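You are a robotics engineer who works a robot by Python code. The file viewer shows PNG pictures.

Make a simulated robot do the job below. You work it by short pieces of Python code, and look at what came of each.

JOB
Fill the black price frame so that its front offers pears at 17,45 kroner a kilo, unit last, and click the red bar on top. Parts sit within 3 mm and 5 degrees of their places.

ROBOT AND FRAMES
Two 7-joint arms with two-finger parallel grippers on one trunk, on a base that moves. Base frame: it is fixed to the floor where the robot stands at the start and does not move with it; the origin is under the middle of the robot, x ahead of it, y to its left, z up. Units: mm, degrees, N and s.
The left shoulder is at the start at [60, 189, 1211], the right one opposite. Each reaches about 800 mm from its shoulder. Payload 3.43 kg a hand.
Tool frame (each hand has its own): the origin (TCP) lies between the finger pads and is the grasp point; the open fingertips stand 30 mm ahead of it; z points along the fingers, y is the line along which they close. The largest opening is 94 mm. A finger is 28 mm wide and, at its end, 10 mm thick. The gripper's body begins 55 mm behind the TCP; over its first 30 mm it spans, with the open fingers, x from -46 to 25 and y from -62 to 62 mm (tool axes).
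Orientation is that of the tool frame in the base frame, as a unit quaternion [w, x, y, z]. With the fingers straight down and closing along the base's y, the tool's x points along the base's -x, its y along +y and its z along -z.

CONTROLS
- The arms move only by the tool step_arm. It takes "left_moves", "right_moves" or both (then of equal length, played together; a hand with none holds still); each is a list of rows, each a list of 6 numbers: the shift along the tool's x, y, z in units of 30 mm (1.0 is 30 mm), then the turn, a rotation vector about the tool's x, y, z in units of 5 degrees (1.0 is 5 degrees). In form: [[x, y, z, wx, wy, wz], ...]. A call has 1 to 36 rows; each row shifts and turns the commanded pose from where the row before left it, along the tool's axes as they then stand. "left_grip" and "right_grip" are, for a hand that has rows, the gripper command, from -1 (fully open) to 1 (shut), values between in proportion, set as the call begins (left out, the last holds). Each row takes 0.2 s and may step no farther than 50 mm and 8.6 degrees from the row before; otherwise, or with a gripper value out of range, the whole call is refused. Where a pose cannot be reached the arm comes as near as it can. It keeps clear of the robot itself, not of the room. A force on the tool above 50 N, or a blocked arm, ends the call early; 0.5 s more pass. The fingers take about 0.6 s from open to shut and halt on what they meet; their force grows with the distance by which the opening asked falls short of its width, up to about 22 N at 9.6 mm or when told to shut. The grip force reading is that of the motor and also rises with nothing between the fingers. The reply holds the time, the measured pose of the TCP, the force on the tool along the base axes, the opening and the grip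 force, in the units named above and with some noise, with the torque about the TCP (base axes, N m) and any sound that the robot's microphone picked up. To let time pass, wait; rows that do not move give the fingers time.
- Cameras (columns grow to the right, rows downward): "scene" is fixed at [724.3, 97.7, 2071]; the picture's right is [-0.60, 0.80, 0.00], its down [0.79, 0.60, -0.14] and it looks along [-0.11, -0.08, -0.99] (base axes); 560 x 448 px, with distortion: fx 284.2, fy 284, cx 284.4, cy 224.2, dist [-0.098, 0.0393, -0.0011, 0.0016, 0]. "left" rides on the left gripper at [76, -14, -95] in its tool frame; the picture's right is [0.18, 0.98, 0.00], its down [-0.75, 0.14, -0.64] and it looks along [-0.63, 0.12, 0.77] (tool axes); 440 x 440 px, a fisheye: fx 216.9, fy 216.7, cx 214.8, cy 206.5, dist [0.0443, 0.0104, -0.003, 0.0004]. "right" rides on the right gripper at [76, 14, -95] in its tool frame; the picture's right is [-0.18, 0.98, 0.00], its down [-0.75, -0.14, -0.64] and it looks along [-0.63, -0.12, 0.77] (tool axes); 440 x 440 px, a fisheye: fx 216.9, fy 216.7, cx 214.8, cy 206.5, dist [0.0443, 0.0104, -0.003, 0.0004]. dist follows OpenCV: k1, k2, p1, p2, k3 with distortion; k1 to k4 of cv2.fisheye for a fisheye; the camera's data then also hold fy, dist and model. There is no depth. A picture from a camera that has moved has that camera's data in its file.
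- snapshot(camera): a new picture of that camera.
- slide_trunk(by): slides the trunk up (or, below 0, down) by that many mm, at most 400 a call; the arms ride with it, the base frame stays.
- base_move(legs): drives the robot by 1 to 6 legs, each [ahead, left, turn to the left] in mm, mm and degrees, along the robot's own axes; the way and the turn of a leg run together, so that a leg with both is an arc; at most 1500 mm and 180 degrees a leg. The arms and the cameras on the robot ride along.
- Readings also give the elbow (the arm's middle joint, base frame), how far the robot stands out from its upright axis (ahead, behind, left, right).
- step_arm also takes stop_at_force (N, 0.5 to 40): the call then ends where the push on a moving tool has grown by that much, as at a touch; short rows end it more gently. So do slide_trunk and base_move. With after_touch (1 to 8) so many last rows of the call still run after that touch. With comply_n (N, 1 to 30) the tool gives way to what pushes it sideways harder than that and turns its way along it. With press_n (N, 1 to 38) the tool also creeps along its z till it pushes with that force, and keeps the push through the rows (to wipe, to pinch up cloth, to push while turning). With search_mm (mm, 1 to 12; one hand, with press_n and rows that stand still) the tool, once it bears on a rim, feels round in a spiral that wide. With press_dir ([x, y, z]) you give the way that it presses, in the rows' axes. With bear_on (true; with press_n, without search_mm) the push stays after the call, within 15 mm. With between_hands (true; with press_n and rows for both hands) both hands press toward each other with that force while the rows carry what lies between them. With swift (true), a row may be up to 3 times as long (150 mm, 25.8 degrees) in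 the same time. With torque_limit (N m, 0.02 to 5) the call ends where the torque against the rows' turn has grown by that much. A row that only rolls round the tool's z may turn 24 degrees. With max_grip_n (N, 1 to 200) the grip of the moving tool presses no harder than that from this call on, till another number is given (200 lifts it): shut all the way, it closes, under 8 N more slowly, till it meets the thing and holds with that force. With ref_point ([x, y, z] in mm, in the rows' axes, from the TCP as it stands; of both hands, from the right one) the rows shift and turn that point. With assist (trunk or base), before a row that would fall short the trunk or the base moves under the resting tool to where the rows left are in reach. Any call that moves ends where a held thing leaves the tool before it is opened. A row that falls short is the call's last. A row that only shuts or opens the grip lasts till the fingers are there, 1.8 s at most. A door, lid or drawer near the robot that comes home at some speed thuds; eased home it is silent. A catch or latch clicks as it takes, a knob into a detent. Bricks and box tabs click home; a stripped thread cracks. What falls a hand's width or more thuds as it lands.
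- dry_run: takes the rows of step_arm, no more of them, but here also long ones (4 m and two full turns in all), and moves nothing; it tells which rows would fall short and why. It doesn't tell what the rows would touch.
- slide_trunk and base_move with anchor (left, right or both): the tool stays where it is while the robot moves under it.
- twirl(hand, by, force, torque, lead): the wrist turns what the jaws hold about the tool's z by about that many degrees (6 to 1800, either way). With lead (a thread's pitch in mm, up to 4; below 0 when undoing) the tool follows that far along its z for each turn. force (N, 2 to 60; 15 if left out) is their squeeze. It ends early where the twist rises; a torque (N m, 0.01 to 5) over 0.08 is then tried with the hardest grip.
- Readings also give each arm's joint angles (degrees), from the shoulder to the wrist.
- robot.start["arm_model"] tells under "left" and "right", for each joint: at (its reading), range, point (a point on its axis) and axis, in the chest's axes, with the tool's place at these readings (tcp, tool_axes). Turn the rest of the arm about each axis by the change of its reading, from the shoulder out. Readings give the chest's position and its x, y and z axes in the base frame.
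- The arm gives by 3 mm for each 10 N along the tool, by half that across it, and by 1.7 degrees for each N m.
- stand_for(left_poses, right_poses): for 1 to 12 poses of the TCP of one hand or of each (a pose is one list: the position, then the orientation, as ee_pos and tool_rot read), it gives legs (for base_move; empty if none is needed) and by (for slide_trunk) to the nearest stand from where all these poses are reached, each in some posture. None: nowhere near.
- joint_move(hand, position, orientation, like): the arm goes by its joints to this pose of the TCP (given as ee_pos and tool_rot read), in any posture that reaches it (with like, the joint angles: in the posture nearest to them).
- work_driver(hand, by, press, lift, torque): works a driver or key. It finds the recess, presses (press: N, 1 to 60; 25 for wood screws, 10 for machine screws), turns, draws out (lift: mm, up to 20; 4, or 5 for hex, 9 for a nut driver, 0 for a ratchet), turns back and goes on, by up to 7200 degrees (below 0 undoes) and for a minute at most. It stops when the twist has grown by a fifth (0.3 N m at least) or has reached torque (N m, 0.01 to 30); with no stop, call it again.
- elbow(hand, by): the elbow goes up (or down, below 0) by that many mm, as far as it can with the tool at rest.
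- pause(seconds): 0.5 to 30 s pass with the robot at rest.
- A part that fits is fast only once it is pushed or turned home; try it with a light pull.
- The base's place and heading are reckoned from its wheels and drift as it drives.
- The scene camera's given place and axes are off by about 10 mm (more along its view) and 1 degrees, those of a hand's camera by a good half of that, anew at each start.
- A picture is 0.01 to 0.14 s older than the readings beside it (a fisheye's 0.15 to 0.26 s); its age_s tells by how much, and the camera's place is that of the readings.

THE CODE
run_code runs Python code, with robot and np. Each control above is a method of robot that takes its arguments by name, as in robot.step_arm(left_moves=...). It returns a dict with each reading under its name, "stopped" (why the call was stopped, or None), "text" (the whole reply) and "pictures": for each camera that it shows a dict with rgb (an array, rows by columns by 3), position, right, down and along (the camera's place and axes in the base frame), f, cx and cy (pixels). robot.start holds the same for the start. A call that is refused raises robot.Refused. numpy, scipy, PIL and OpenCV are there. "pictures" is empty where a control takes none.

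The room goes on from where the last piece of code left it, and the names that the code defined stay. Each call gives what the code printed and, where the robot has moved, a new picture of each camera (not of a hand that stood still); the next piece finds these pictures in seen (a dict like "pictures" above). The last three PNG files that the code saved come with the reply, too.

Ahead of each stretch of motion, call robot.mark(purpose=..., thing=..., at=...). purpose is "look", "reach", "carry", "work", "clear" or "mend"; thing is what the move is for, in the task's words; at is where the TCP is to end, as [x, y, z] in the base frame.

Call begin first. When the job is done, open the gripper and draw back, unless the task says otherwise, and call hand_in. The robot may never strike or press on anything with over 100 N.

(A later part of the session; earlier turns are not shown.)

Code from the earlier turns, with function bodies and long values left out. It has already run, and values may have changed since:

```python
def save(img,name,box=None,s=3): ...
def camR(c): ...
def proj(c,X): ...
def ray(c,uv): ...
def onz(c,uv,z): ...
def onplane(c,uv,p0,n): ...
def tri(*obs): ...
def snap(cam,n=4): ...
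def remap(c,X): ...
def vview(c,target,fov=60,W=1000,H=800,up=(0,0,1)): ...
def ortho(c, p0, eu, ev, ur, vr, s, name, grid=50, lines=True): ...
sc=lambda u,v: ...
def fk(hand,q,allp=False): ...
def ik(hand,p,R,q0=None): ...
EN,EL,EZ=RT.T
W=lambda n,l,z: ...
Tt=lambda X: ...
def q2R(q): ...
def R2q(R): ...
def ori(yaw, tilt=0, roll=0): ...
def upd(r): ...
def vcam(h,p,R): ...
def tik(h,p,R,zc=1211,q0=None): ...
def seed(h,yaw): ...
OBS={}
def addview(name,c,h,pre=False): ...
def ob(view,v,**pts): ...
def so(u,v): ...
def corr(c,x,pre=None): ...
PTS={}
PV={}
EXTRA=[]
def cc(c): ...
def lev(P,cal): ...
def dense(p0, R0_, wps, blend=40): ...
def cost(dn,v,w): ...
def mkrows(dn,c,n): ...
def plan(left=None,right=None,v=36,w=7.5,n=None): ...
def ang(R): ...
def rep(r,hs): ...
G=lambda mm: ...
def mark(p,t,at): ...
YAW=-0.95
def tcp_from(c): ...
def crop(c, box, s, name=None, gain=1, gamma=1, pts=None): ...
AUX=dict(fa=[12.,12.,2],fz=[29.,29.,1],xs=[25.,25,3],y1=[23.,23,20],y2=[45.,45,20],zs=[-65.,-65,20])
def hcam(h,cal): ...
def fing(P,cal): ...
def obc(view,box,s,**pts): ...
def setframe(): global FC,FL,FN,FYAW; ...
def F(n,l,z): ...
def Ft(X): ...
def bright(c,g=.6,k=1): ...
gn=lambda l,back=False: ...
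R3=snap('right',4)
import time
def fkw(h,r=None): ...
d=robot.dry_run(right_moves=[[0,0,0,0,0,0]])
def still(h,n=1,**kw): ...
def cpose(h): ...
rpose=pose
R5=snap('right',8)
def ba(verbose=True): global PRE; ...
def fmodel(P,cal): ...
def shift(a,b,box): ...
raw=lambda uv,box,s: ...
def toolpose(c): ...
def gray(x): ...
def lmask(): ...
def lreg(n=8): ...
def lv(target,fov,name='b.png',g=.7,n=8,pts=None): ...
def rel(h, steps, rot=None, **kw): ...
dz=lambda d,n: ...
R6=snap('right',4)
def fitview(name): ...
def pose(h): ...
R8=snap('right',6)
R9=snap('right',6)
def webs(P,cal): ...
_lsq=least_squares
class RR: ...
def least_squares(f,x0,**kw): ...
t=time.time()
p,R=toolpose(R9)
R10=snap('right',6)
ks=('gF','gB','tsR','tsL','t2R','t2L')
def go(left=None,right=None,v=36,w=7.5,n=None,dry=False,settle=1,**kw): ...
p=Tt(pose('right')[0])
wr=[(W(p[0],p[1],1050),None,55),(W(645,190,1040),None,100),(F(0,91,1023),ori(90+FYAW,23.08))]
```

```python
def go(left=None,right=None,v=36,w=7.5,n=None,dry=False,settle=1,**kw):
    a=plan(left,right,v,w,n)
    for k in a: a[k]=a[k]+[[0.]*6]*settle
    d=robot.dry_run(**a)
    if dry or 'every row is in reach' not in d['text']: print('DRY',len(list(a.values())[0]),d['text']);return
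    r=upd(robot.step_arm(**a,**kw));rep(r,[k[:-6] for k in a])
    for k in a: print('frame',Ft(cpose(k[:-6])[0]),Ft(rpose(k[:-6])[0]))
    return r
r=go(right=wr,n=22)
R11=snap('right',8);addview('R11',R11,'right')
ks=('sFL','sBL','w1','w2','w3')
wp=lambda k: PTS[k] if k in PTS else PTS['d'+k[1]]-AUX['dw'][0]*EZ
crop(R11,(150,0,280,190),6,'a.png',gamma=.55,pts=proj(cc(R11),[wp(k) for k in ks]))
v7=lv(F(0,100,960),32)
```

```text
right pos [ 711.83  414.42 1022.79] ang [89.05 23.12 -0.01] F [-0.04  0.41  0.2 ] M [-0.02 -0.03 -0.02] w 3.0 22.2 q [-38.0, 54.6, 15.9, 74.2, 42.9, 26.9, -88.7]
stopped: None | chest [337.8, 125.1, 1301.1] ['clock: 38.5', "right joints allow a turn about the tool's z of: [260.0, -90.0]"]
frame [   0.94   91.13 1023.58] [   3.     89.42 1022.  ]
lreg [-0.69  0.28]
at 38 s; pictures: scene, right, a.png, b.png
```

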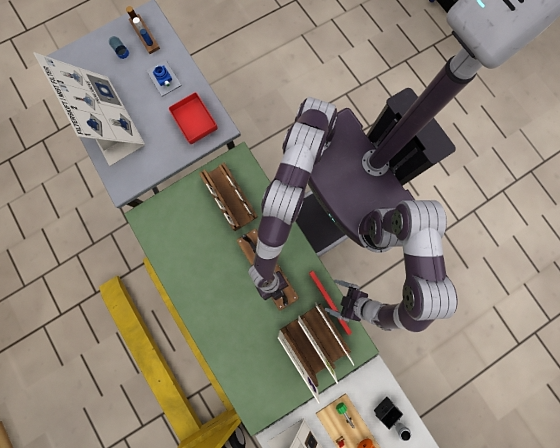

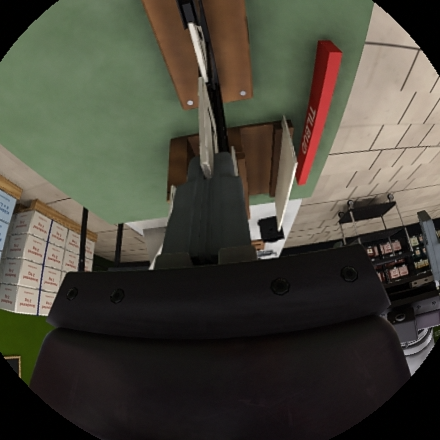

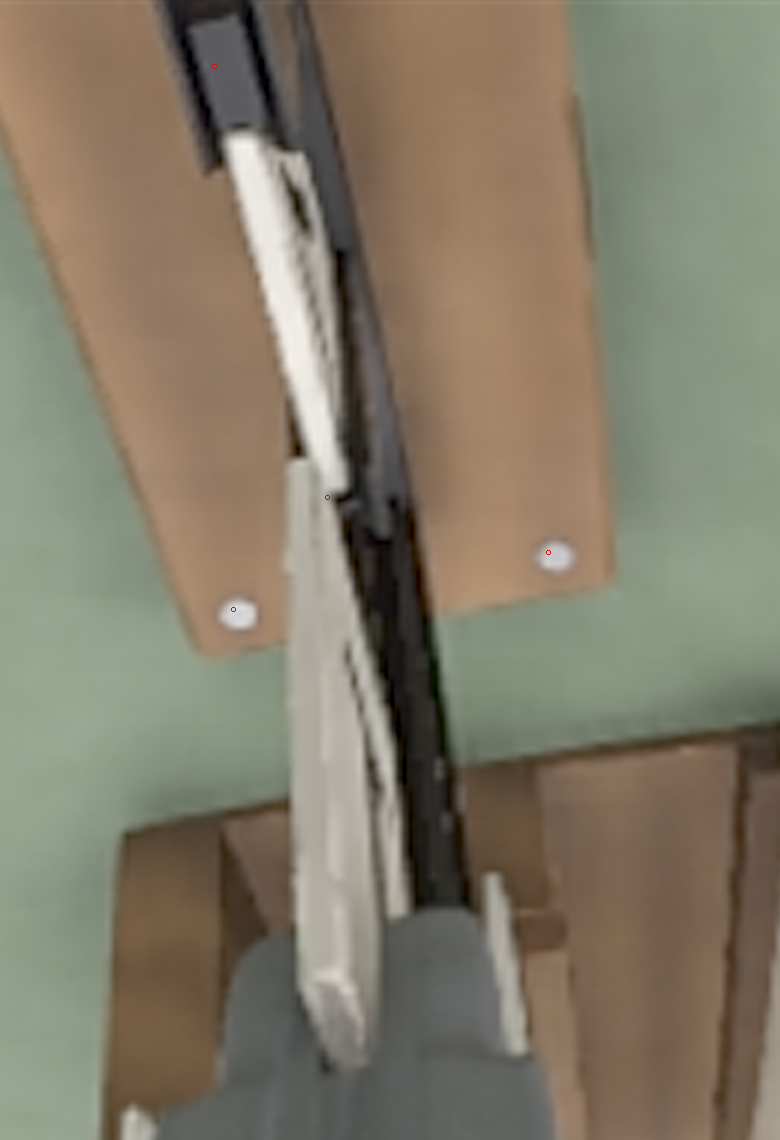

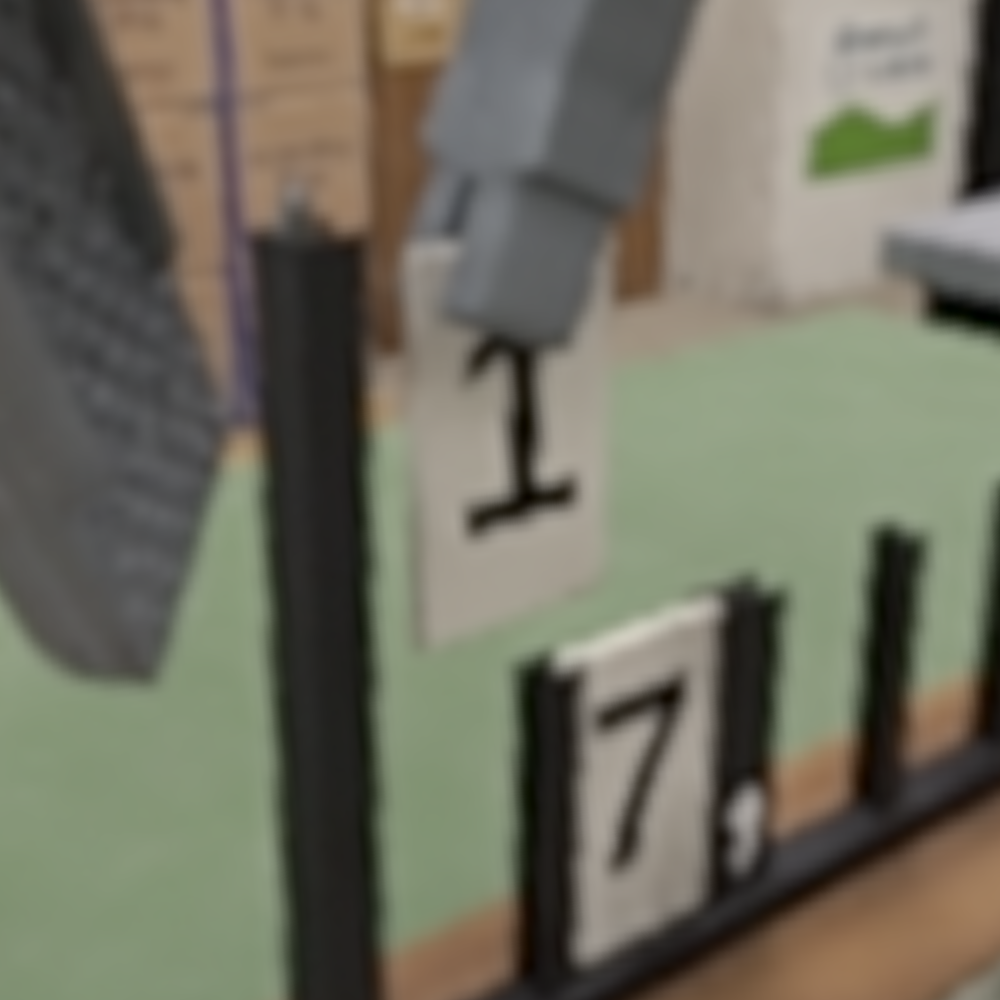

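```python
obc('R11',(150,0),6,sFL=(555,556),sBL=(238,613),w2=(227,76),w1=(338,509))
ba(['w']);p,R=toolpose(R11);print(Ft(p),ang(R));c=cc(R11)
p10,R10_=toolpose(R10);print('grip',Tt(p10),ang(R10_))
top=p[2]-(p10[2]-PTS['t1R'][2]);print('top z',top)
print('bottom near',Ft(onz(c,raw((302,458),(150,0),6),top-80)),'top near',Ft(onz(c,raw((326,978),(150,0),6),top)))
print('predicted l',Ft(p)[1]+Tt(PTS['t1R']-p10)[1],Ft(p)[1]+Tt(PTS['t1L']-p10)[1])
for uv in ((425,648),(604,585),(414,247)): print(Ft(onplane(v7,uv,F(Ft(p)[0],0,0),FN)))
print('tile7 top',Ft(onplane(v7,(556,660),F(0,0,0),FN)),Ft(onplane(v7,(718,598),F(0,0,0),FN)))
print('post lip',Ft(onplane(v7,(371,500),F(-5,0,0),FN)))
for z in (917,919,921):print('tile7 from right',Ft(onz(c,raw((244,133),(150,0),6),z)),Ft(onz(c,raw((334,495),(150,0),6),z)))
```

```text
res L0 t5L [ 0.86 -0.95]
res L0 t2L [ 0.38 -0.81]
res L0 tsL [ 0.1  -1.04]
res L1 t3L [-0.86  0.21]
res R0 t7R [ 0.81 -0.09]
res R1 t5R [-0.17 -0.83]
res R1 t2R [ 0.25 -0.82]
lev rms 0.30 max 0.59; fing rms 1.14 max 4.48; fmodel rms 0.27 max 0.85; webs rms 0.19 max 0.39; {'fa': 13.48, 'fz': 27.7, 'xs': 23.84, 'y1': 21.28, 'y2': 38.84, 'zs': -63.9, 'dw': -1.97}
L [ 8.75  1.94  2.2   0.76 -0.25 -0.66] [0.15 0.62 0.69 0.1  0.08 0.07]
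R [ 1.53 -0.88  9.13 -0.8  -0.34 -0.23] [0.21 0.62 0.69 0.09 0.07 0.07]
frame [708.39 324.53   0.  ] -0.7906609308343665
w1 [709.72 409.29 921.98] [  0.16  84.77 921.98] [0.48 0.54 1.02]
w2 [708.7  351.31 922.07] [ -0.06  26.78 922.07] [0.42 0.43 1.06]
w3 [707.91 293.23 922.06] [ -0.05 -31.3  922.06] [0.4  0.45 1.07]
[   1.98   90.06 1023.06] [88.98 23.19  0.02]
grip [ 722.12 -160.19  940.5 ] [89.   23.22  0.06]
top z 1011.9999029222034
bottom near [  1.92  70.71 932.  ] top near [   1.95   70.72 1012.  ]
predicted l 70.94248580534612 119.84309443487116
[  1.98 117.58 932.65]
[  1.98  68.96 932.14]
[   1.98  118.49 1013.21]
tile7 top [ -0.    84.39 920.  ] [  0.    34.71 919.63]
post lip [ -5.   134.66 970.43]
tile7 from right [  0.18  34.92 917.  ] [  0.63  85.72 917.  ]
tile7 from right [  0.01  34.36 919.  ] [  0.45  84.52 919.  ]
tile7 from right [ -0.16  33.8  921.  ] [  0.28  83.32 921.  ]
at 38 s; pictures: none, as the robot has not moved
```

```python
r=rel('right',[(-1.2,3.5,-2),(-.7,3.5,-2),(0,2.5,-1),(0,2,-1),(0,2,-.5),(0,1.5,-.5),(0,.8,0),(0,0,0)],stop_at_force=4)
R12=snap('right',8);addview('R12',R12,'right')
crop(R12,(150,0,280,190),6,'a.png',gamma=.55,pts=proj(cc(R12),[wp(k) for k in ks]))
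v7=lv(F(0,100,960),32)
```

```text
right pos [ 710.26  431.92 1015.97] ang [89.13 23.08  0.09] F [-1.09 -0.5   0.  ] M [ 0.02 -0.02  0.06] w 3.0 22.1 q [-39.7, 57.8, 14.3, 71.2, 41.0, 27.3, -85.1]
stopped: None | chest [337.7, 125.3, 1301.1] ['clock: 40.2', "right joints allow a turn about the tool's z of: [260.0, -90.0]"]
frame [   0.39  107.41 1015.97] [   0.53  106.87 1015.9 ]
lreg [-0.62  0.22]
at 40 s; pictures: scene, right, a.png, b.png
```

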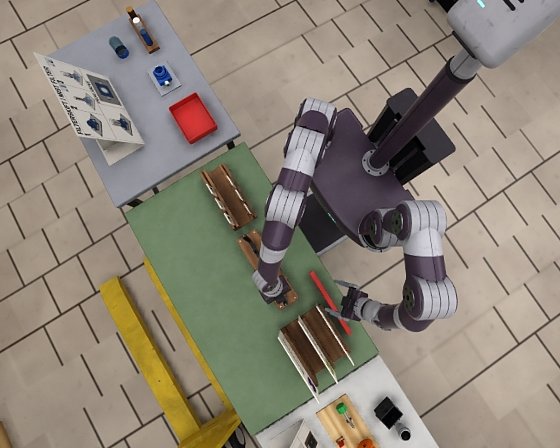

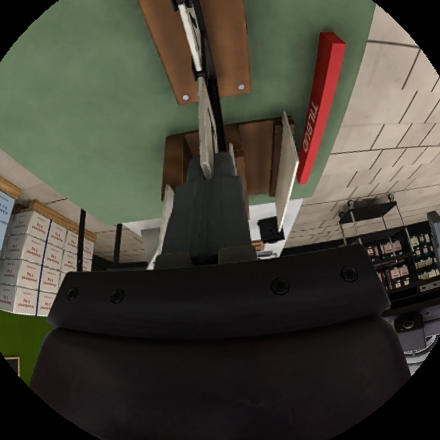

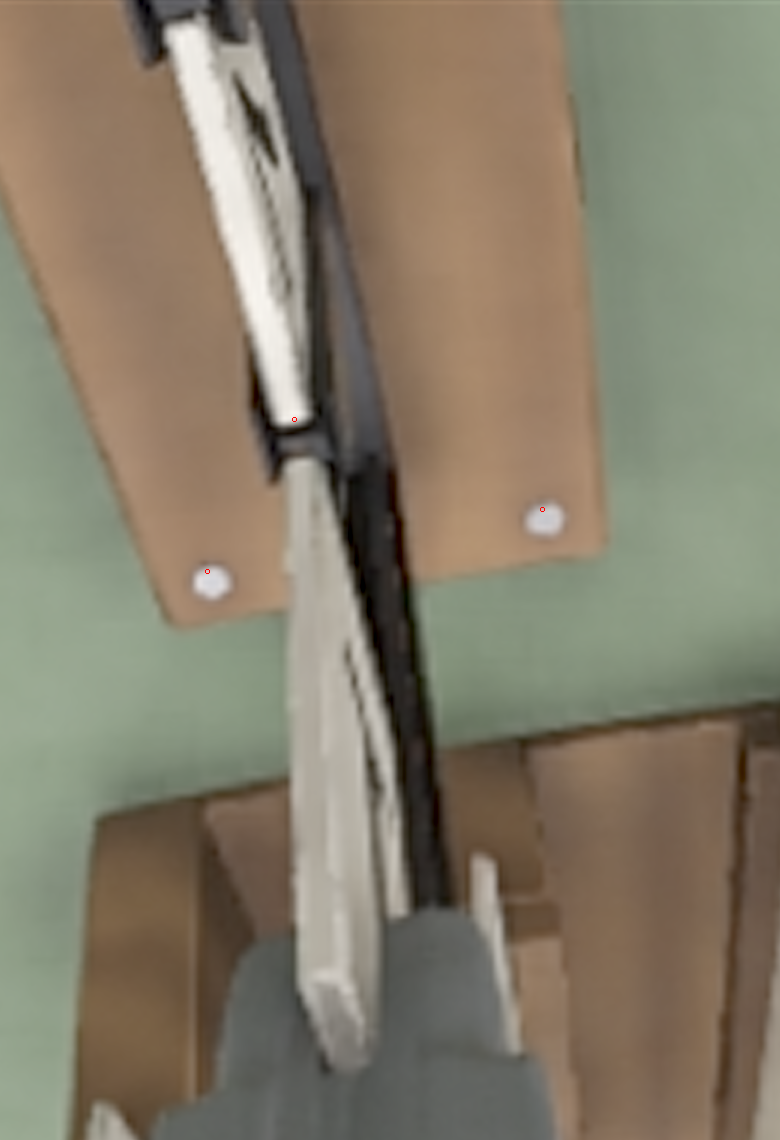

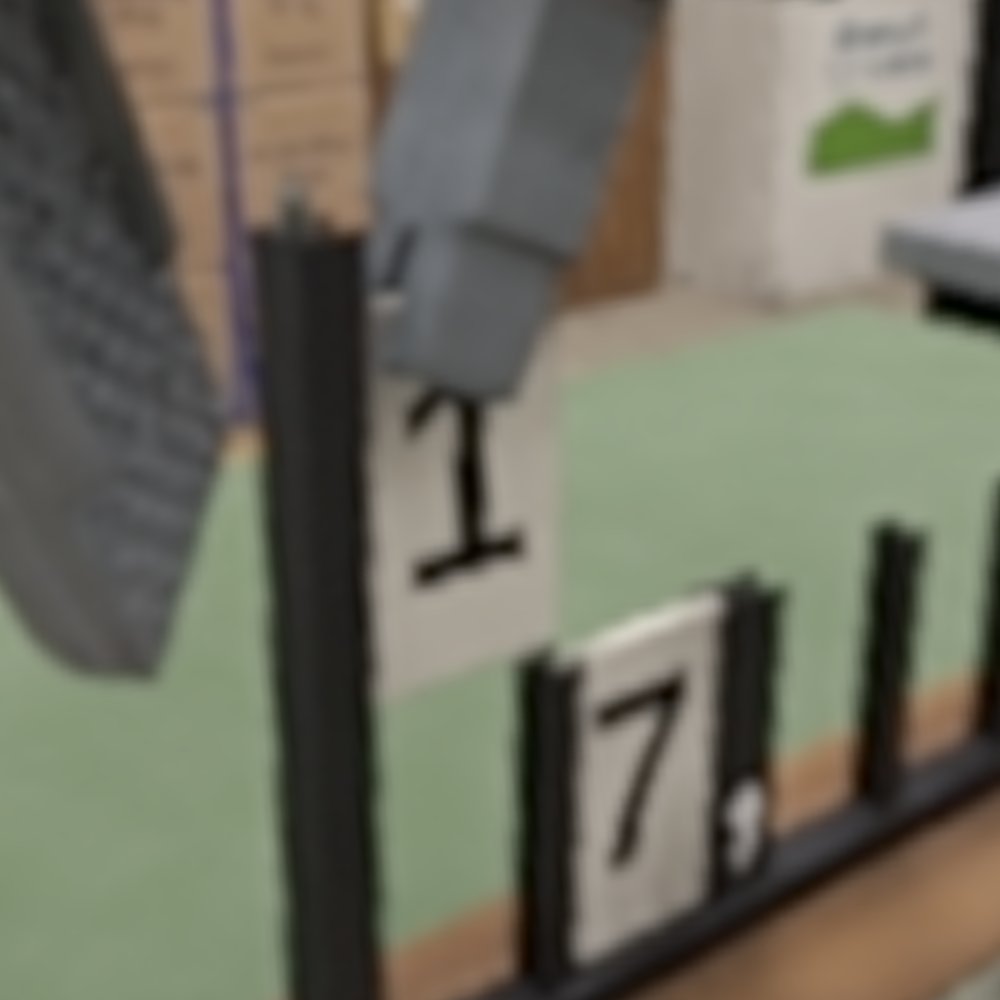

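```python
obc('R12',(150,0),6,sFL=(545,519),sBL=(212,581),w1=(303,440))
p,R=fitview('R12');c=cc(R12)
top=p[2]-(p10[2]-PTS['t1R'][2]);print('top z',top)
print('bottom near',Ft(onz(c,raw((302,458),(150,0),6),top-80)),'top near',Ft(onz(c,raw((326,978),(150,0),6),top)))
for uv in ((385,703),(500,660),(385,298)): print(Ft(onplane(v7,uv,F(0,0,0),FN)))
```

```text
R12 pv [-0.92 -1.59 -1.62  0.01  0.01  0.03] res [ 0.11  0.19  0.06  0.09 -0.15 -0.28] tool [   0.7   105.66 1015.28] [89.12 23.11  0.12]
top z 1004.2152769467048
bottom near [  0.54  86.21 924.22] top near [   0.7    86.35 1004.22]
[  0.   129.32 925.04]
[  0.   100.   924.82]
[   0.    126.9  1005.56]
at 40 s; pictures: none, as the robot has not moved
```

```python
r=rel('right',[(-.4,.4,-1)]+dz(1.3,4)+dz(2,1)+dz(3,1)+dz(4.5,15)+dz(3,1)+dz(1.5,6),stop_at_force=6.5)
R13=snap('right',4);addview('R13',R13,'right')
crop(R13,(150,0,280,190),6,'a.png',gamma=.55)
v7=lv(F(0,100,935),42)
```

```text
right pos [ 709.15  431.21 1010.98] ang [89.03 23.04  0.12] F [0.11 0.57 0.6 ] M [ 0.   -0.03 -0.01] w 3.0 22.3 q [-39.7, 58.1, 14.8, 70.9, 41.7, 26.8, -85.8]
stopped: stopped in row 7 (right hand): the force on the tool changed by as much as was asked; the commanded pose now lies on the row's line, as far along as the tool got | chest [338.0, 125.1, 1301.0] ['clock: 42.2', "right joints allow a turn about the tool's z of: [260.0, -90.0]", "stopped in row 7 (right hand): the force on the tool changed by as much as was asked; the commanded pose now lies on the row's line, as far along as the tool got"]
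frame [  -0.72  106.68 1010.98] [  -0.18  107.35 1010.3 ]
lreg [-0.71  0.37]
at 42 s; pictures: scene, right, a.png, b.png
```

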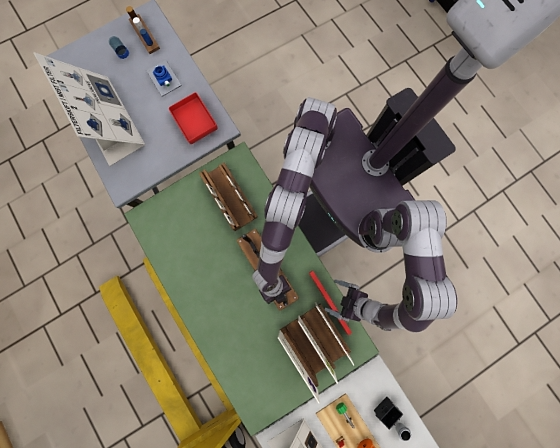

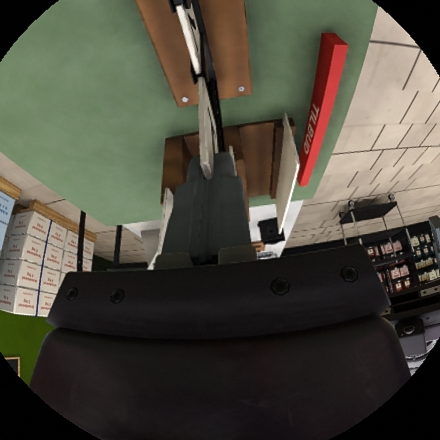

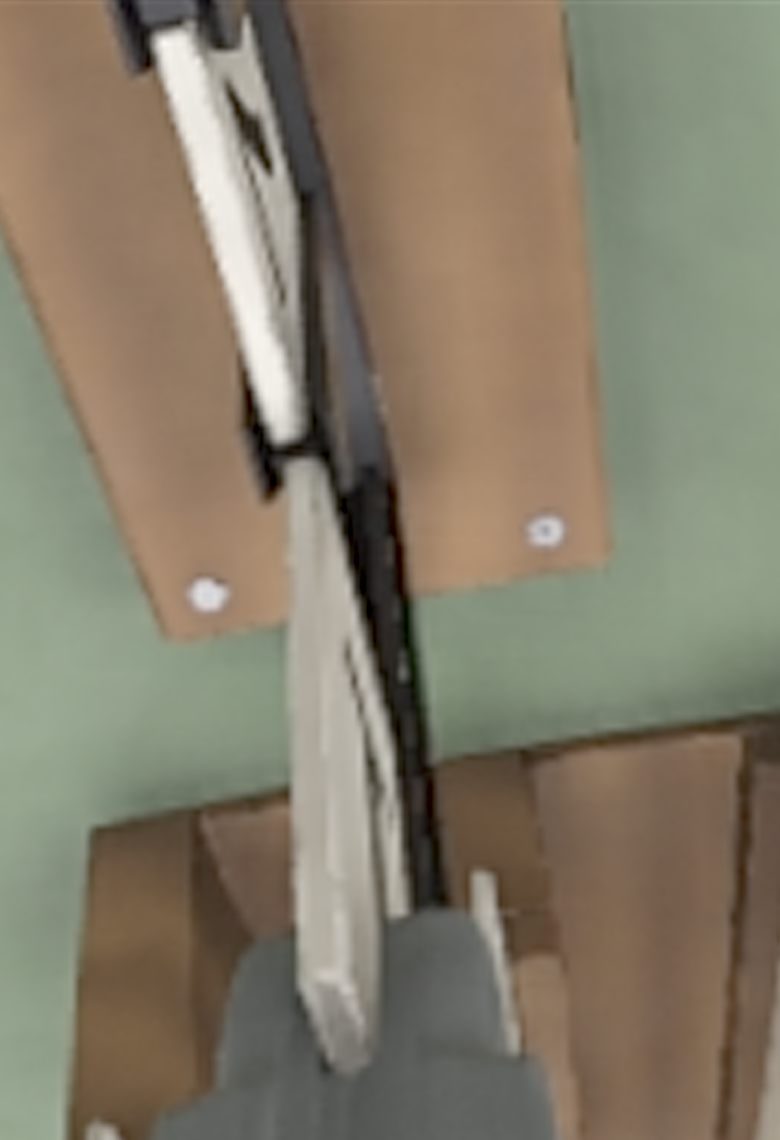

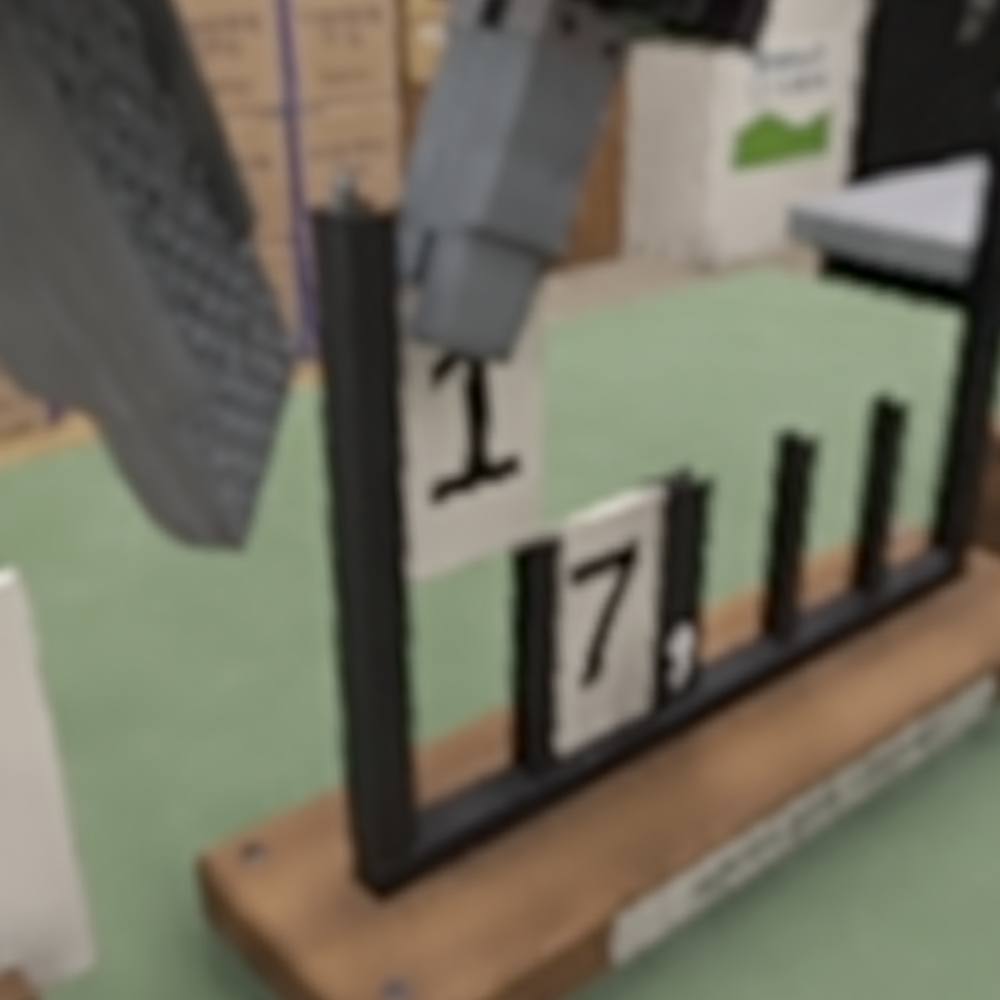

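```python
r=rel('right',[(0.2,2.1,.3),(0,0,-.3)]+dz(1.3,4)+dz(3,1)+dz(4.5,15)+dz(2.5,1)+dz(1.5,6),stop_at_force=7)
R14=snap('right',4);addview('R14',R14,'right')
crop(R14,(150,0,280,190),6,'a.png',gamma=.55)
v7=lv(F(0,100,935),42)
```

```text
right pos [710.58 433.69 930.31] ang [89.03 23.15  0.08] F [-0.2   0.25  0.6 ] M [ 0.09  0.   -0.02] w 3.0 22.3 q [-39.8, 70.5, 16.5, 60.0, 46.4, 24.5, -90.9]
stopped: stopped in row 29 (right hand): the force on the tool changed by as much as was asked; the commanded pose now lies on the row's line, as far along as the tool got | chest [337.8, 125.2, 1301.0] ['clock: 48.5', "right joints allow a turn about the tool's z of: [260.0, -90.0]", "stopped in row 29 (right hand): the force on the tool changed by as much as was asked; the commanded pose now lies on the row's line, as far along as the tool got"]
frame [  0.68 109.18 930.31] [  1.6  108.56 929.3 ]
lreg [-0.87  0.29]
at 48 s; pictures: scene, right, a.png, b.png
```

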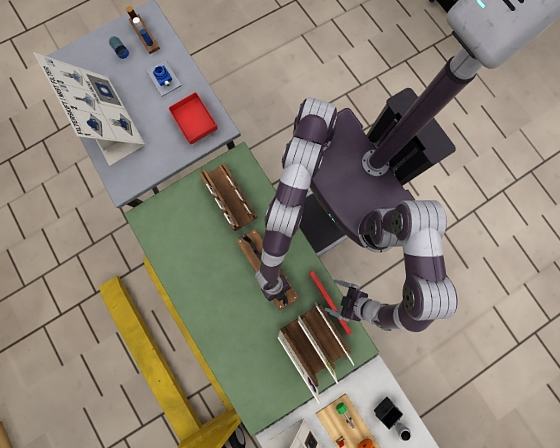

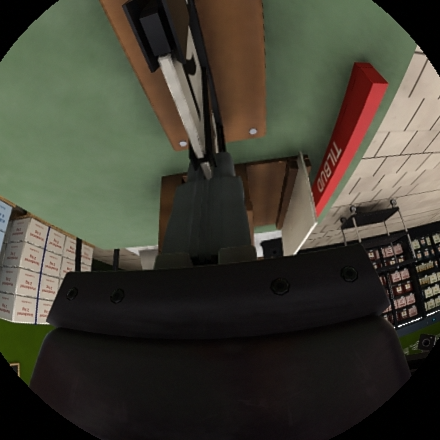

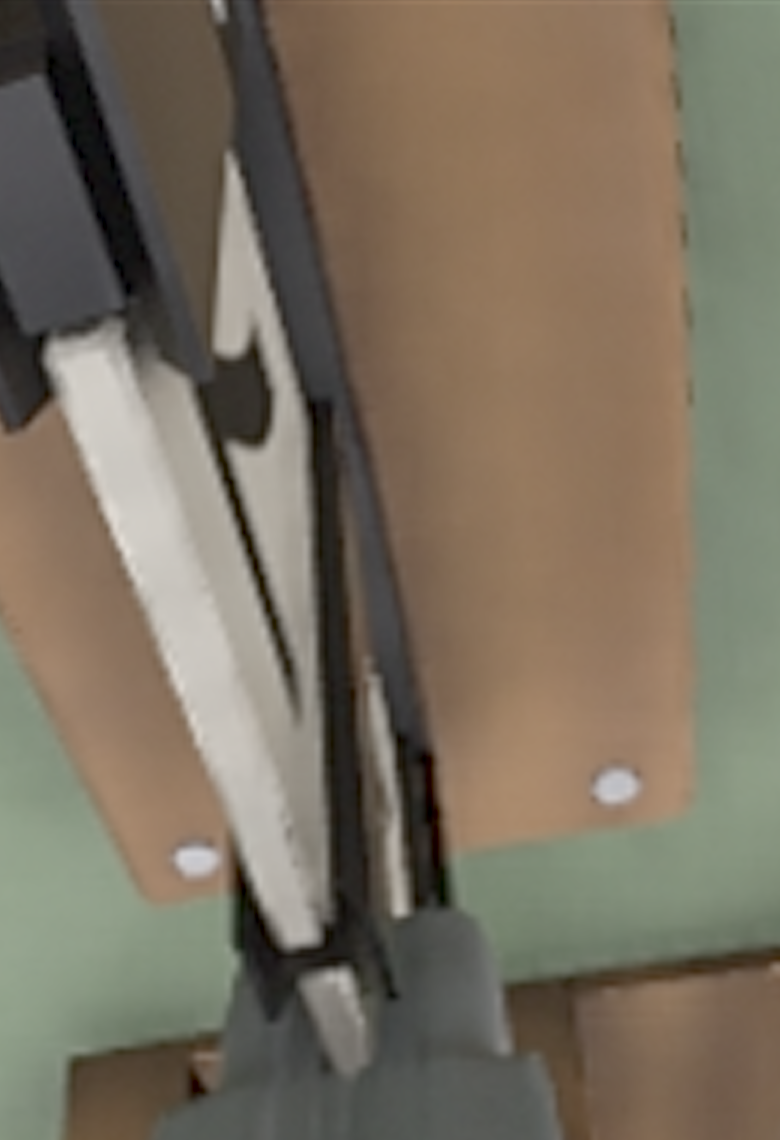

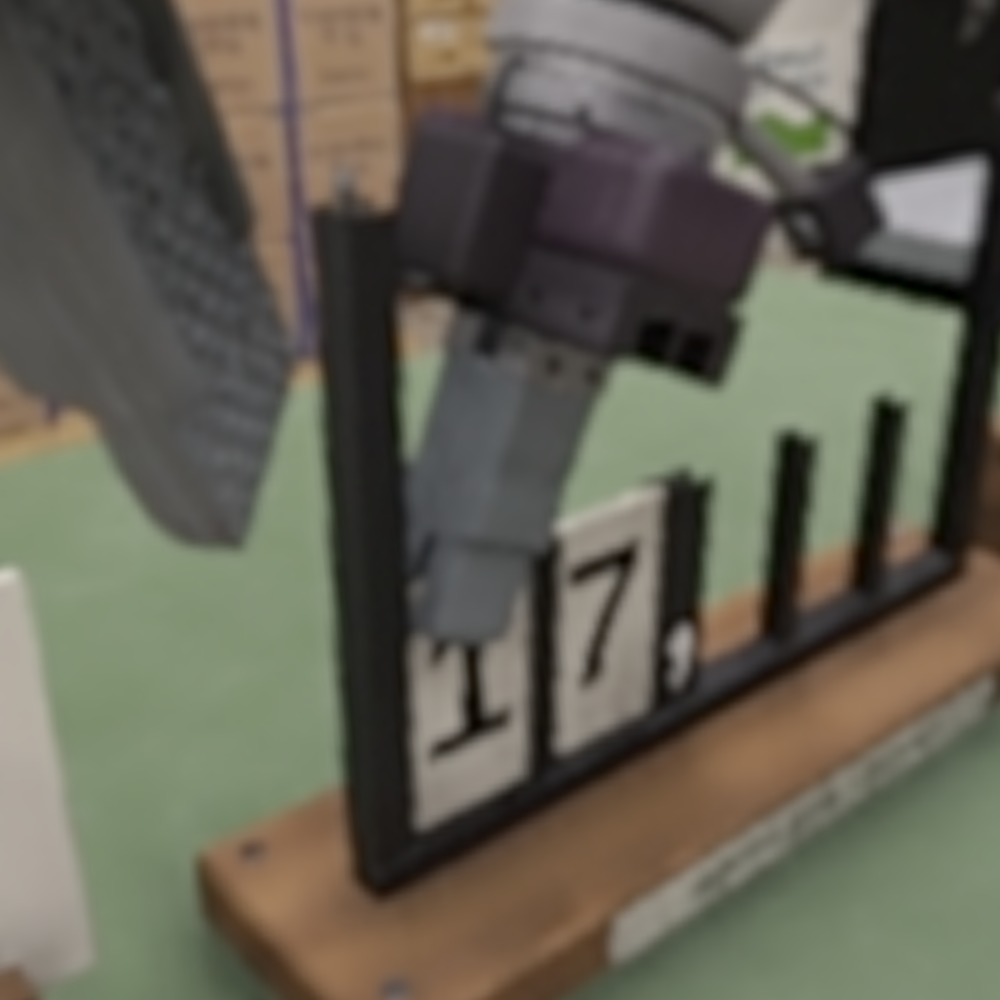

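```python
obc('R14',(150,0),6,sFL=(615,787),sBL=(196,860),w1=(312,958))
mark('clear','tile 1',F(0,85,1000))
still('right',1,right_grip=G(34))
R_4=ori(90+YAW,0);g4=W(gn(66,True)+.8,66.3+.5,929+11)
mark('reach','tile 4',g4)
p,R=pose('right')
wr=[(p+[0,0,80]-20*FL,R,50),(W(712,290,1092),None,60),(g4+[0,0,152],R_4,70),(g4,None)]
r=go(right=wr,n=19)
R15=snap('right',6);addview('R15',R15,'right');print(Tt(pose('right')[0]))
ks=('t4L','t4R','tkL','tkR','t2R','t2L','t5R','t5L','sFR','sBR')
crop(R15,(110,0,380,280),4,'b.png',gamma=.7,pts=proj(cc(R15),[PTS[k] for k in ks]));print({k:((proj(cc(R15),PTS[k])-(110,0))*4).round() for k in ks})
crop(R14,(110,0,210,90),10,'a.png',gamma=.55);
```

```text
right pos [709.3  433.89 929.71] ang [89.01 23.08  0.11] F [-0.5  -0.39  0.2 ] M [ 0.   -0.01 -0.03] w 34.1 0.1 q [-39.9, 70.3, 16.7, 60.2, 46.5, 24.4, -91.0]
stopped: None | chest [337.9, 125.2, 1301.1] ['clock: 49.0', "right joints allow a turn about the tool's z of: [260.0, -90.0]"]
right pos [726.22  66.39 939.38] ang [89.03  0.2   0.05] F [ 0.54 -0.02  0.  ] M [ 0.   -0.01 -0.03] w 34.1 0.0 q [-3.8, 51.6, 27.2, 85.4, 0.7, 15.8, -86.4]
stopped: None | chest [339.7, 124.0, 1300.5] ['clock: 53.2', "right joints allow a turn about the tool's z of: [250.0, -80.0]"]
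frame [  20.98 -258.12  939.37] [  21.79 -257.61  939.4 ]
[726.22  66.39 939.38]
{'t4L': array([416., 898.]), 't4R': array([338., 606.]), 'tkL': array([293., 434.]), 'tkR': array([167., -15.]), 't2R': array([872., -28.]), 't2L': array([884., 293.]), 't5R': array([881., 429.]), 't5L': array([861., 681.]), 'sFR': array([665., 774.]), 'sBR': array([428., 808.])}
at 53 s; pictures: scene, right, b.png, a.png
```

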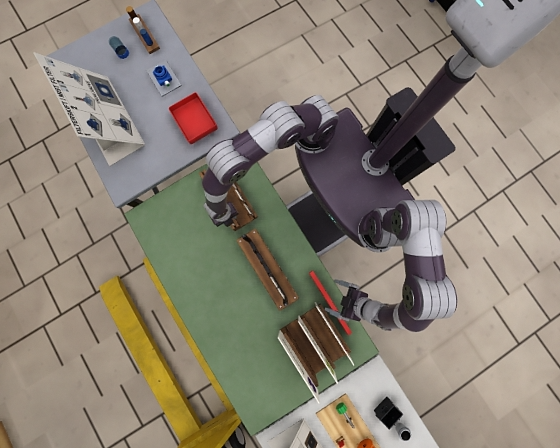

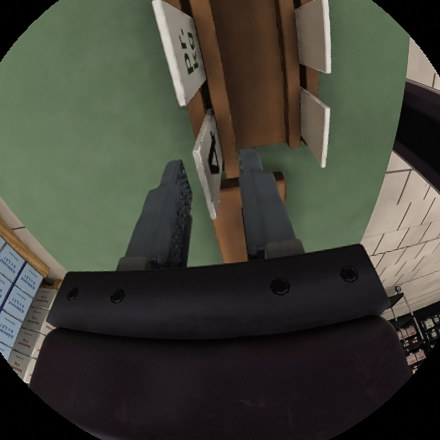

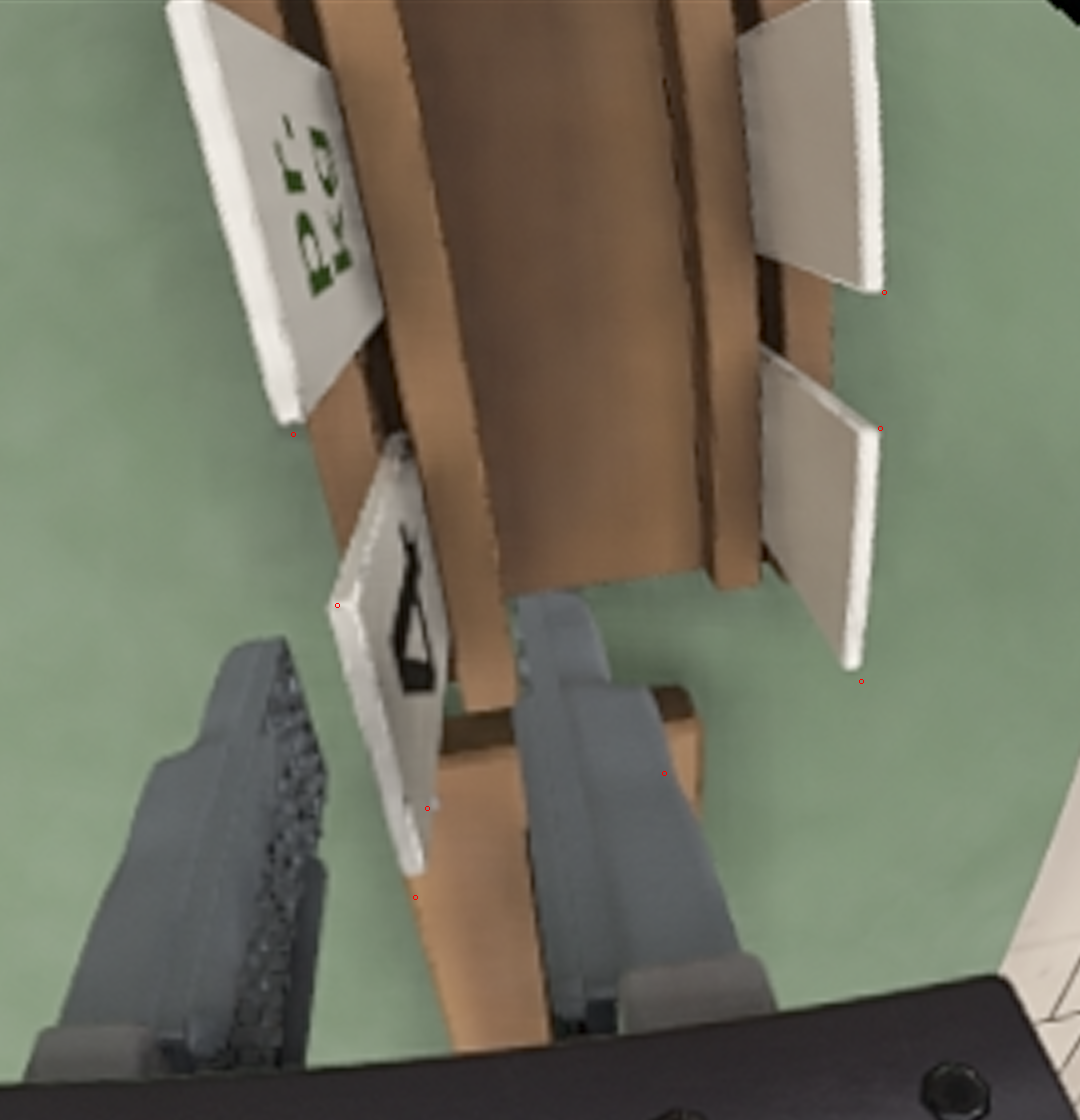

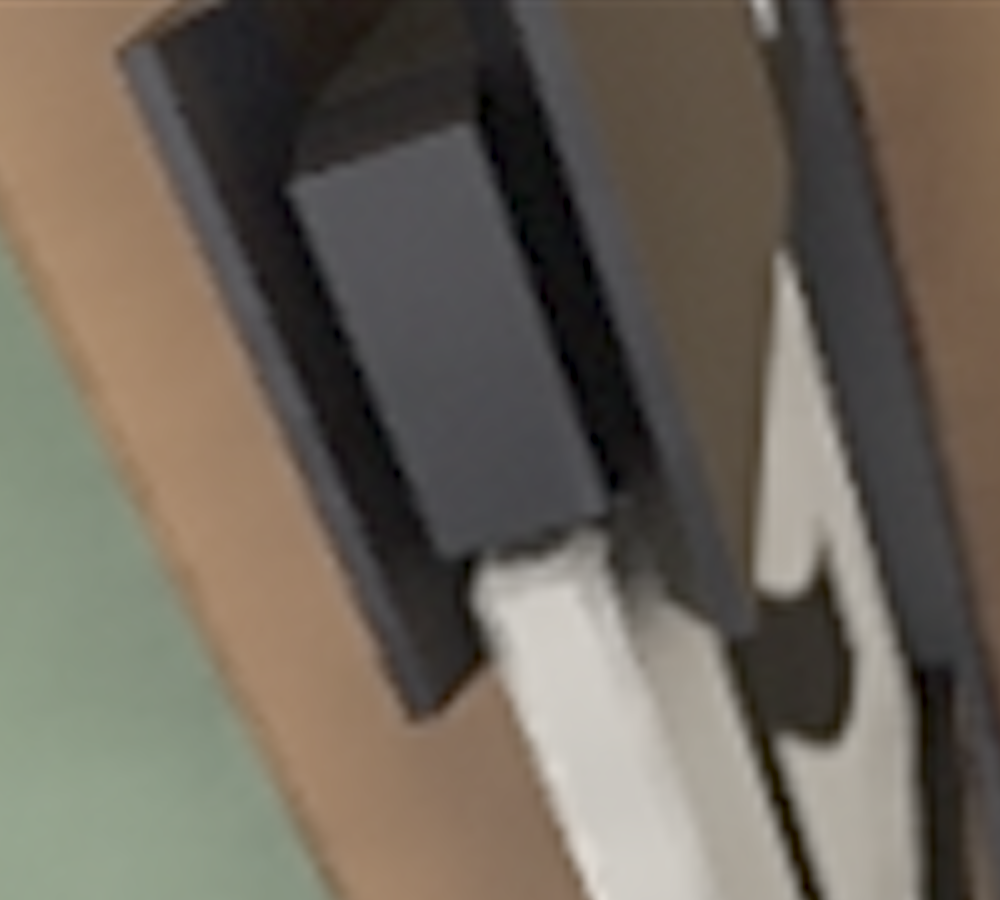

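```python
obc('R14',(110,0),10,w2=(457,358))
obc('R15',(110,0),4,t4R=(340,606),t4L=(413,874),tkL=(289,422),t2L=(873,291),t5R=(870,431),t5L=(851,669))
for k in list(OBS):
    if k[0] in ('L0','L1','S0','L2') and k[1][0]=='t': 
        if k[1] in ('t4L','t4R','tkL','tkR') and k[0]!='L1': continue
        OBS.pop(k)
AUX['tw']=[49.,49.,3]
def twid(P,cal): return [(np.linalg.norm(P['t'+a+'L']-P['t'+a+'R'])-P['tw'])/.1 for a in '123457sk' if 't'+a+'L' in P and 't'+a+'R' in P]
EXTRA.append(twid)
ba(['w','d','t4','t5','tk','t1','t7'])
p15,R15_=toolpose(R15);print(Tt(p15),ang(R15_))
for v in (R6,R8,R12,R14): p,R=toolpose(v);print(Ft(p),ang(R))
print(Tt(toolpose(R3)[0]),Tt(toolpose(R10)[0]))
zw=PTS['w2'][2]
print([Ft(onz(cc(R14),raw(u,(110,0),10),zw)) for u in ((290,185),(472,122),(608,513),(445,560))])
print('groove',[Tt(onz(cc(R15),raw(u,(110,0),4),PTS['gB'][2])) for u in ((378,370),(300,20))],[Tt(onz(cc(R15),raw(u,(110,0),4),PTS['gF'][2])) for u in ((770,300),)])
still('right',2,right_grip=1)
R16=snap('right',6);addview('R16',R16,'right');crop(R16,(110,0,380,280),4,'b.png',gamma=.7);
```

```text
res L1 d3 [-1.12 -0.51]
res L1 d4 [-1.15 -0.09]
res R0 t7R [ 0.84 -0.14]
res R1 t2R [ 0.42 -0.93]
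lev rms 0.39 max 0.82; fing rms 1.15 max 4.52; fmodel rms 0.24 max 0.75; webs rms 0.24 max 0.50; twid rms 0.19 max 0.29; {'fa': 13.5, 'fz': 26.31, 'xs': 23.88, 'y1': 21.28, 'y2': 38.84, 'zs': -65.39, 'dw': -0.68, 'tw': 49.42}
L [ 8.67  2.86  1.04  0.75 -0.19 -0.68] [0.16 0.62 0.69 0.1  0.09 0.07]
R [ 1.5   0.08  7.95 -0.76 -0.33 -0.24] [0.2  0.63 0.68 0.09 0.07 0.06]
frame [708.5  325.49   0.  ] -0.7429608759934861
d1 [709.72 410.71 920.8 ] [  0.11  85.23 920.8 ] [0.42 0.49 0.93]
d2 [708.84 352.1  920.98] [ -0.01  26.61 920.98] [0.38 0.39 0.93]
d3 [708.06 293.44 920.97] [ -0.02 -32.04 920.97] [0.37 0.43 0.94]
d4 [707.4 240.3 920.8] [  0.   -85.19 920.8 ] [0.41 0.53 0.95]
t1L [ 728.34 -130.14  930.26] [  25.74 -455.33  930.26] [0.52 0.47 0.92]
t1R [ 727.23 -179.53  930.37] [  25.27 -504.73  930.37] [0.54 0.47 0.91]
t4L [731.09  91.23 930.11] [  25.62 -233.95  930.11] [0.58 0.62 0.94]
t4R [730.3   41.85 930.53] [  25.48 -283.33  930.53] [0.57 0.56 0.95]
t5L [641.14  92.16 888.63] [ -64.34 -234.18  888.63] [0.5  0.63 0.95]
t5R [640.84  42.73 888.88] [ -63.99 -283.61  888.88] [0.51 0.58 0.97]
t7L [ 637.86 -129.57  888.68] [ -64.74 -455.93  888.68] [0.47 0.47 0.94]
t7R [ 637.05 -178.99  888.75] [ -64.91 -505.36  888.75] [0.48 0.47 0.97]
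tkL [730.27  17.23 930.29] [  25.77 -307.95  930.29] [0.55 0.55 0.95]
tkR [729.91 -32.17 930.48] [  26.04 -357.35  930.48] [0.58 0.54 0.94]
w1 [709.76 410.74 921.48] [  0.15  85.26 921.48] [0.41 0.49 0.95]
w2 [708.82 352.12 921.66] [ -0.03  26.63 921.66] [0.37 0.39 1.  ]
w3 [708.04 293.41 921.65] [ -0.05 -32.08 921.65] [0.37 0.43 1.02]
[725.64  65.95 942.54] [89.05  0.21  0.14]
[  -0.22   57.75 1010.66] [89.5  -0.11 -0.06]
[  0.47  59.63 930.4 ] [89.51 -0.12 -0.13]
[   0.49  105.58 1015.74] [89.11 23.14  0.09]
[ -0.32 107.85 931.05] [88.96 22.94  0.08]
[ 631.41 -153.97  899.7 ] [ 722.26 -160.01  940.35]
[array([  2.53,  20.38, 921.66]), array([ -2.6 ,  20.3 , 921.66]), array([ -2.57,  32.53, 921.66]), array([  2.47,  32.56, 921.66])]
groove [array([724.68,  25.51, 864.13]), array([723.63, -39.63, 864.13])] [array([634.23,  30.08, 820.93])]
right pos [725.71  66.29 940.68] ang [89.05  0.19  0.09] F [-0.04  0.41  0.  ] M [0.03 0.   0.01] w 3.1 21.9 q [-3.6, 51.6, 27.2, 85.5, 0.6, 15.8, -86.4]
stopped: None | chest [339.6, 124.0, 1300.5] ['clock: 54.0', "right joints allow a turn about the tool's z of: [250.0, -80.0]"]
at 54 s; pictures: scene, right, b.png
```

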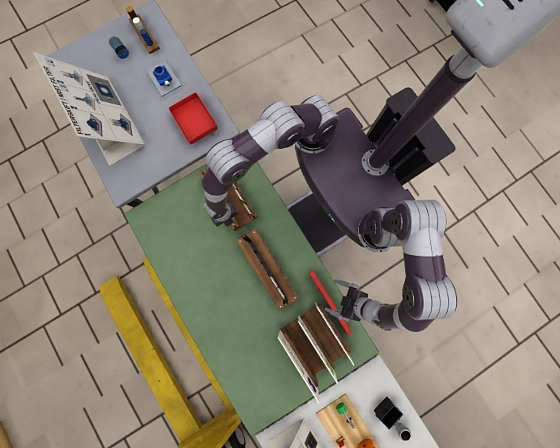

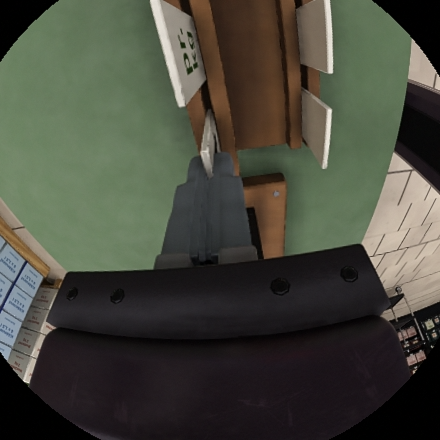

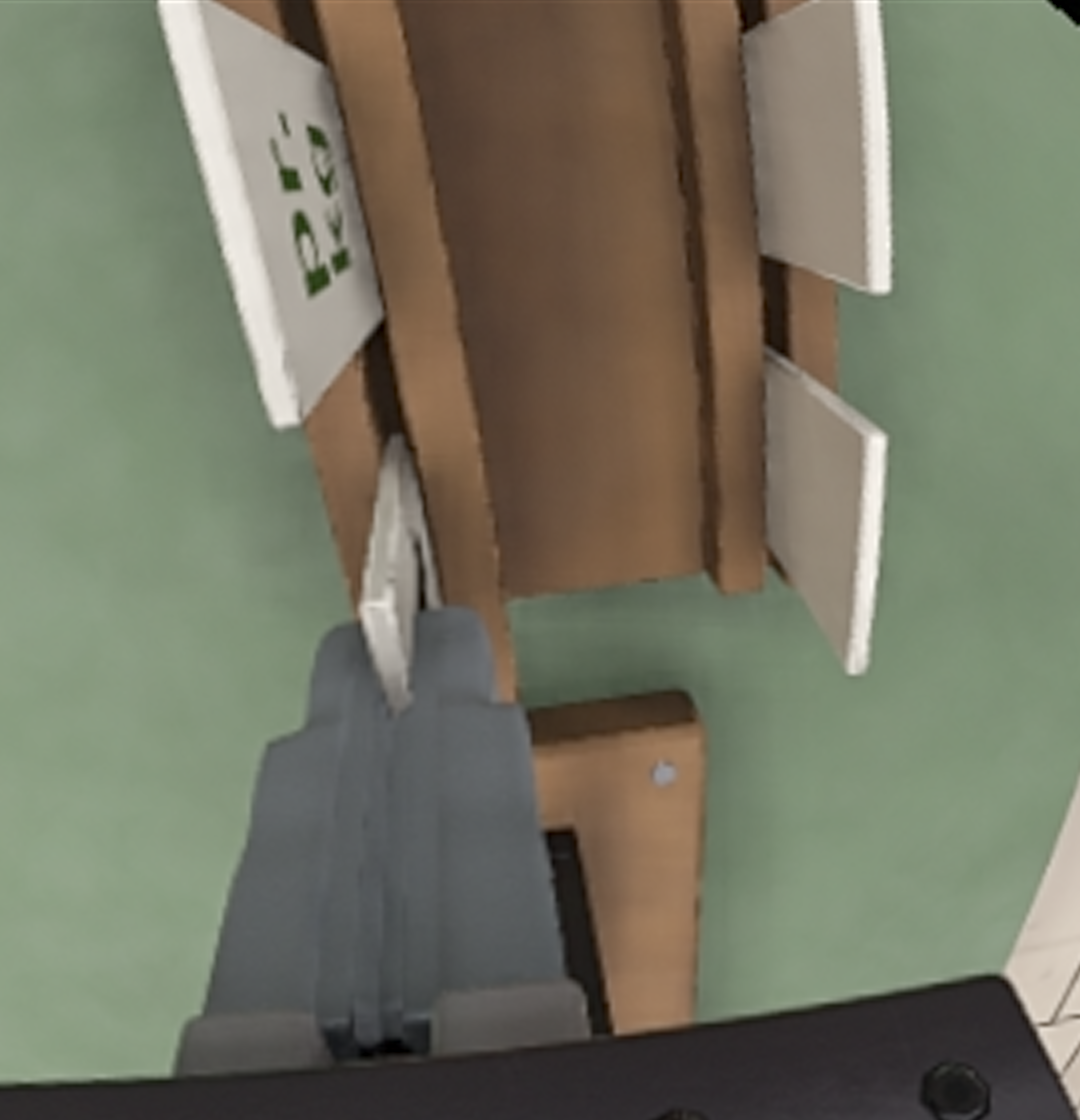

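```python
obc('R16',(110,0),4,tkL=(286,427),t2L=(880,293),t5R=(877,435),t5L=(857,672),sFR=(663,773))
p16,_=fitview('R16');print(Tt(p16))
mark('carry','tile 4',F(0,-5.7,930))
p=Tt(pose('right')[0])
wr=[(W(p[0],p[1],1010),None,40),(W(618,175,1034),None,80),(F(0,-5.7,1018),ori(90+FYAW,.15))]
s,X,sl=dense(*pose('right'),wr);X=Ft(X);m=np.abs(X[:,1]+143)<38;print('clear of post',X[m,0].max())
r=go(right=wr,n=14,settle=2)
R17=snap('right',8);addview('R17',R17,'right')
crop(R17,(160,0,280,180),7,'a.png',gamma=.55,pts=proj(cc(R17),[wp(k) for k in ('sFL','w3','w4')]))
v7=lv(F(0,0,940),30)
```

```text
R16 pv [-0.07 -1.04  0.33 -0.02 -0.08 -0.02] res [ 0.2  -0.02  0.05 -0.26 -0.32 -0.21 -0.03  0.53  0.   -0.04] tool [  20.6  -259.26  940.35] [89.    0.22  0.07]
[725.74  65.98 940.35]
clear of post -53.590524070353474
right pos [ 706.67  319.12 1016.61] ang [89.05  0.05 -0.06] F [ 0.25  0.2  -0.2 ] M [-0.02  0.02  0.02] w 3.1 21.7 q [-36.8, 50.3, 18.7, 76.9, 0.0, 33.9, -52.7]
stopped: None | chest [338.1, 126.4, 1301.1] ['clock: 57.3', "right joints allow a turn about the tool's z of: [220.0, -120.0]"]
frame [  -1.3    -6.45 1017.01] [  -2.2    -6.32 1016.2 ]
lreg [-0.71  0.25]
at 57 s; pictures: scene, right, a.png, b.png
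```

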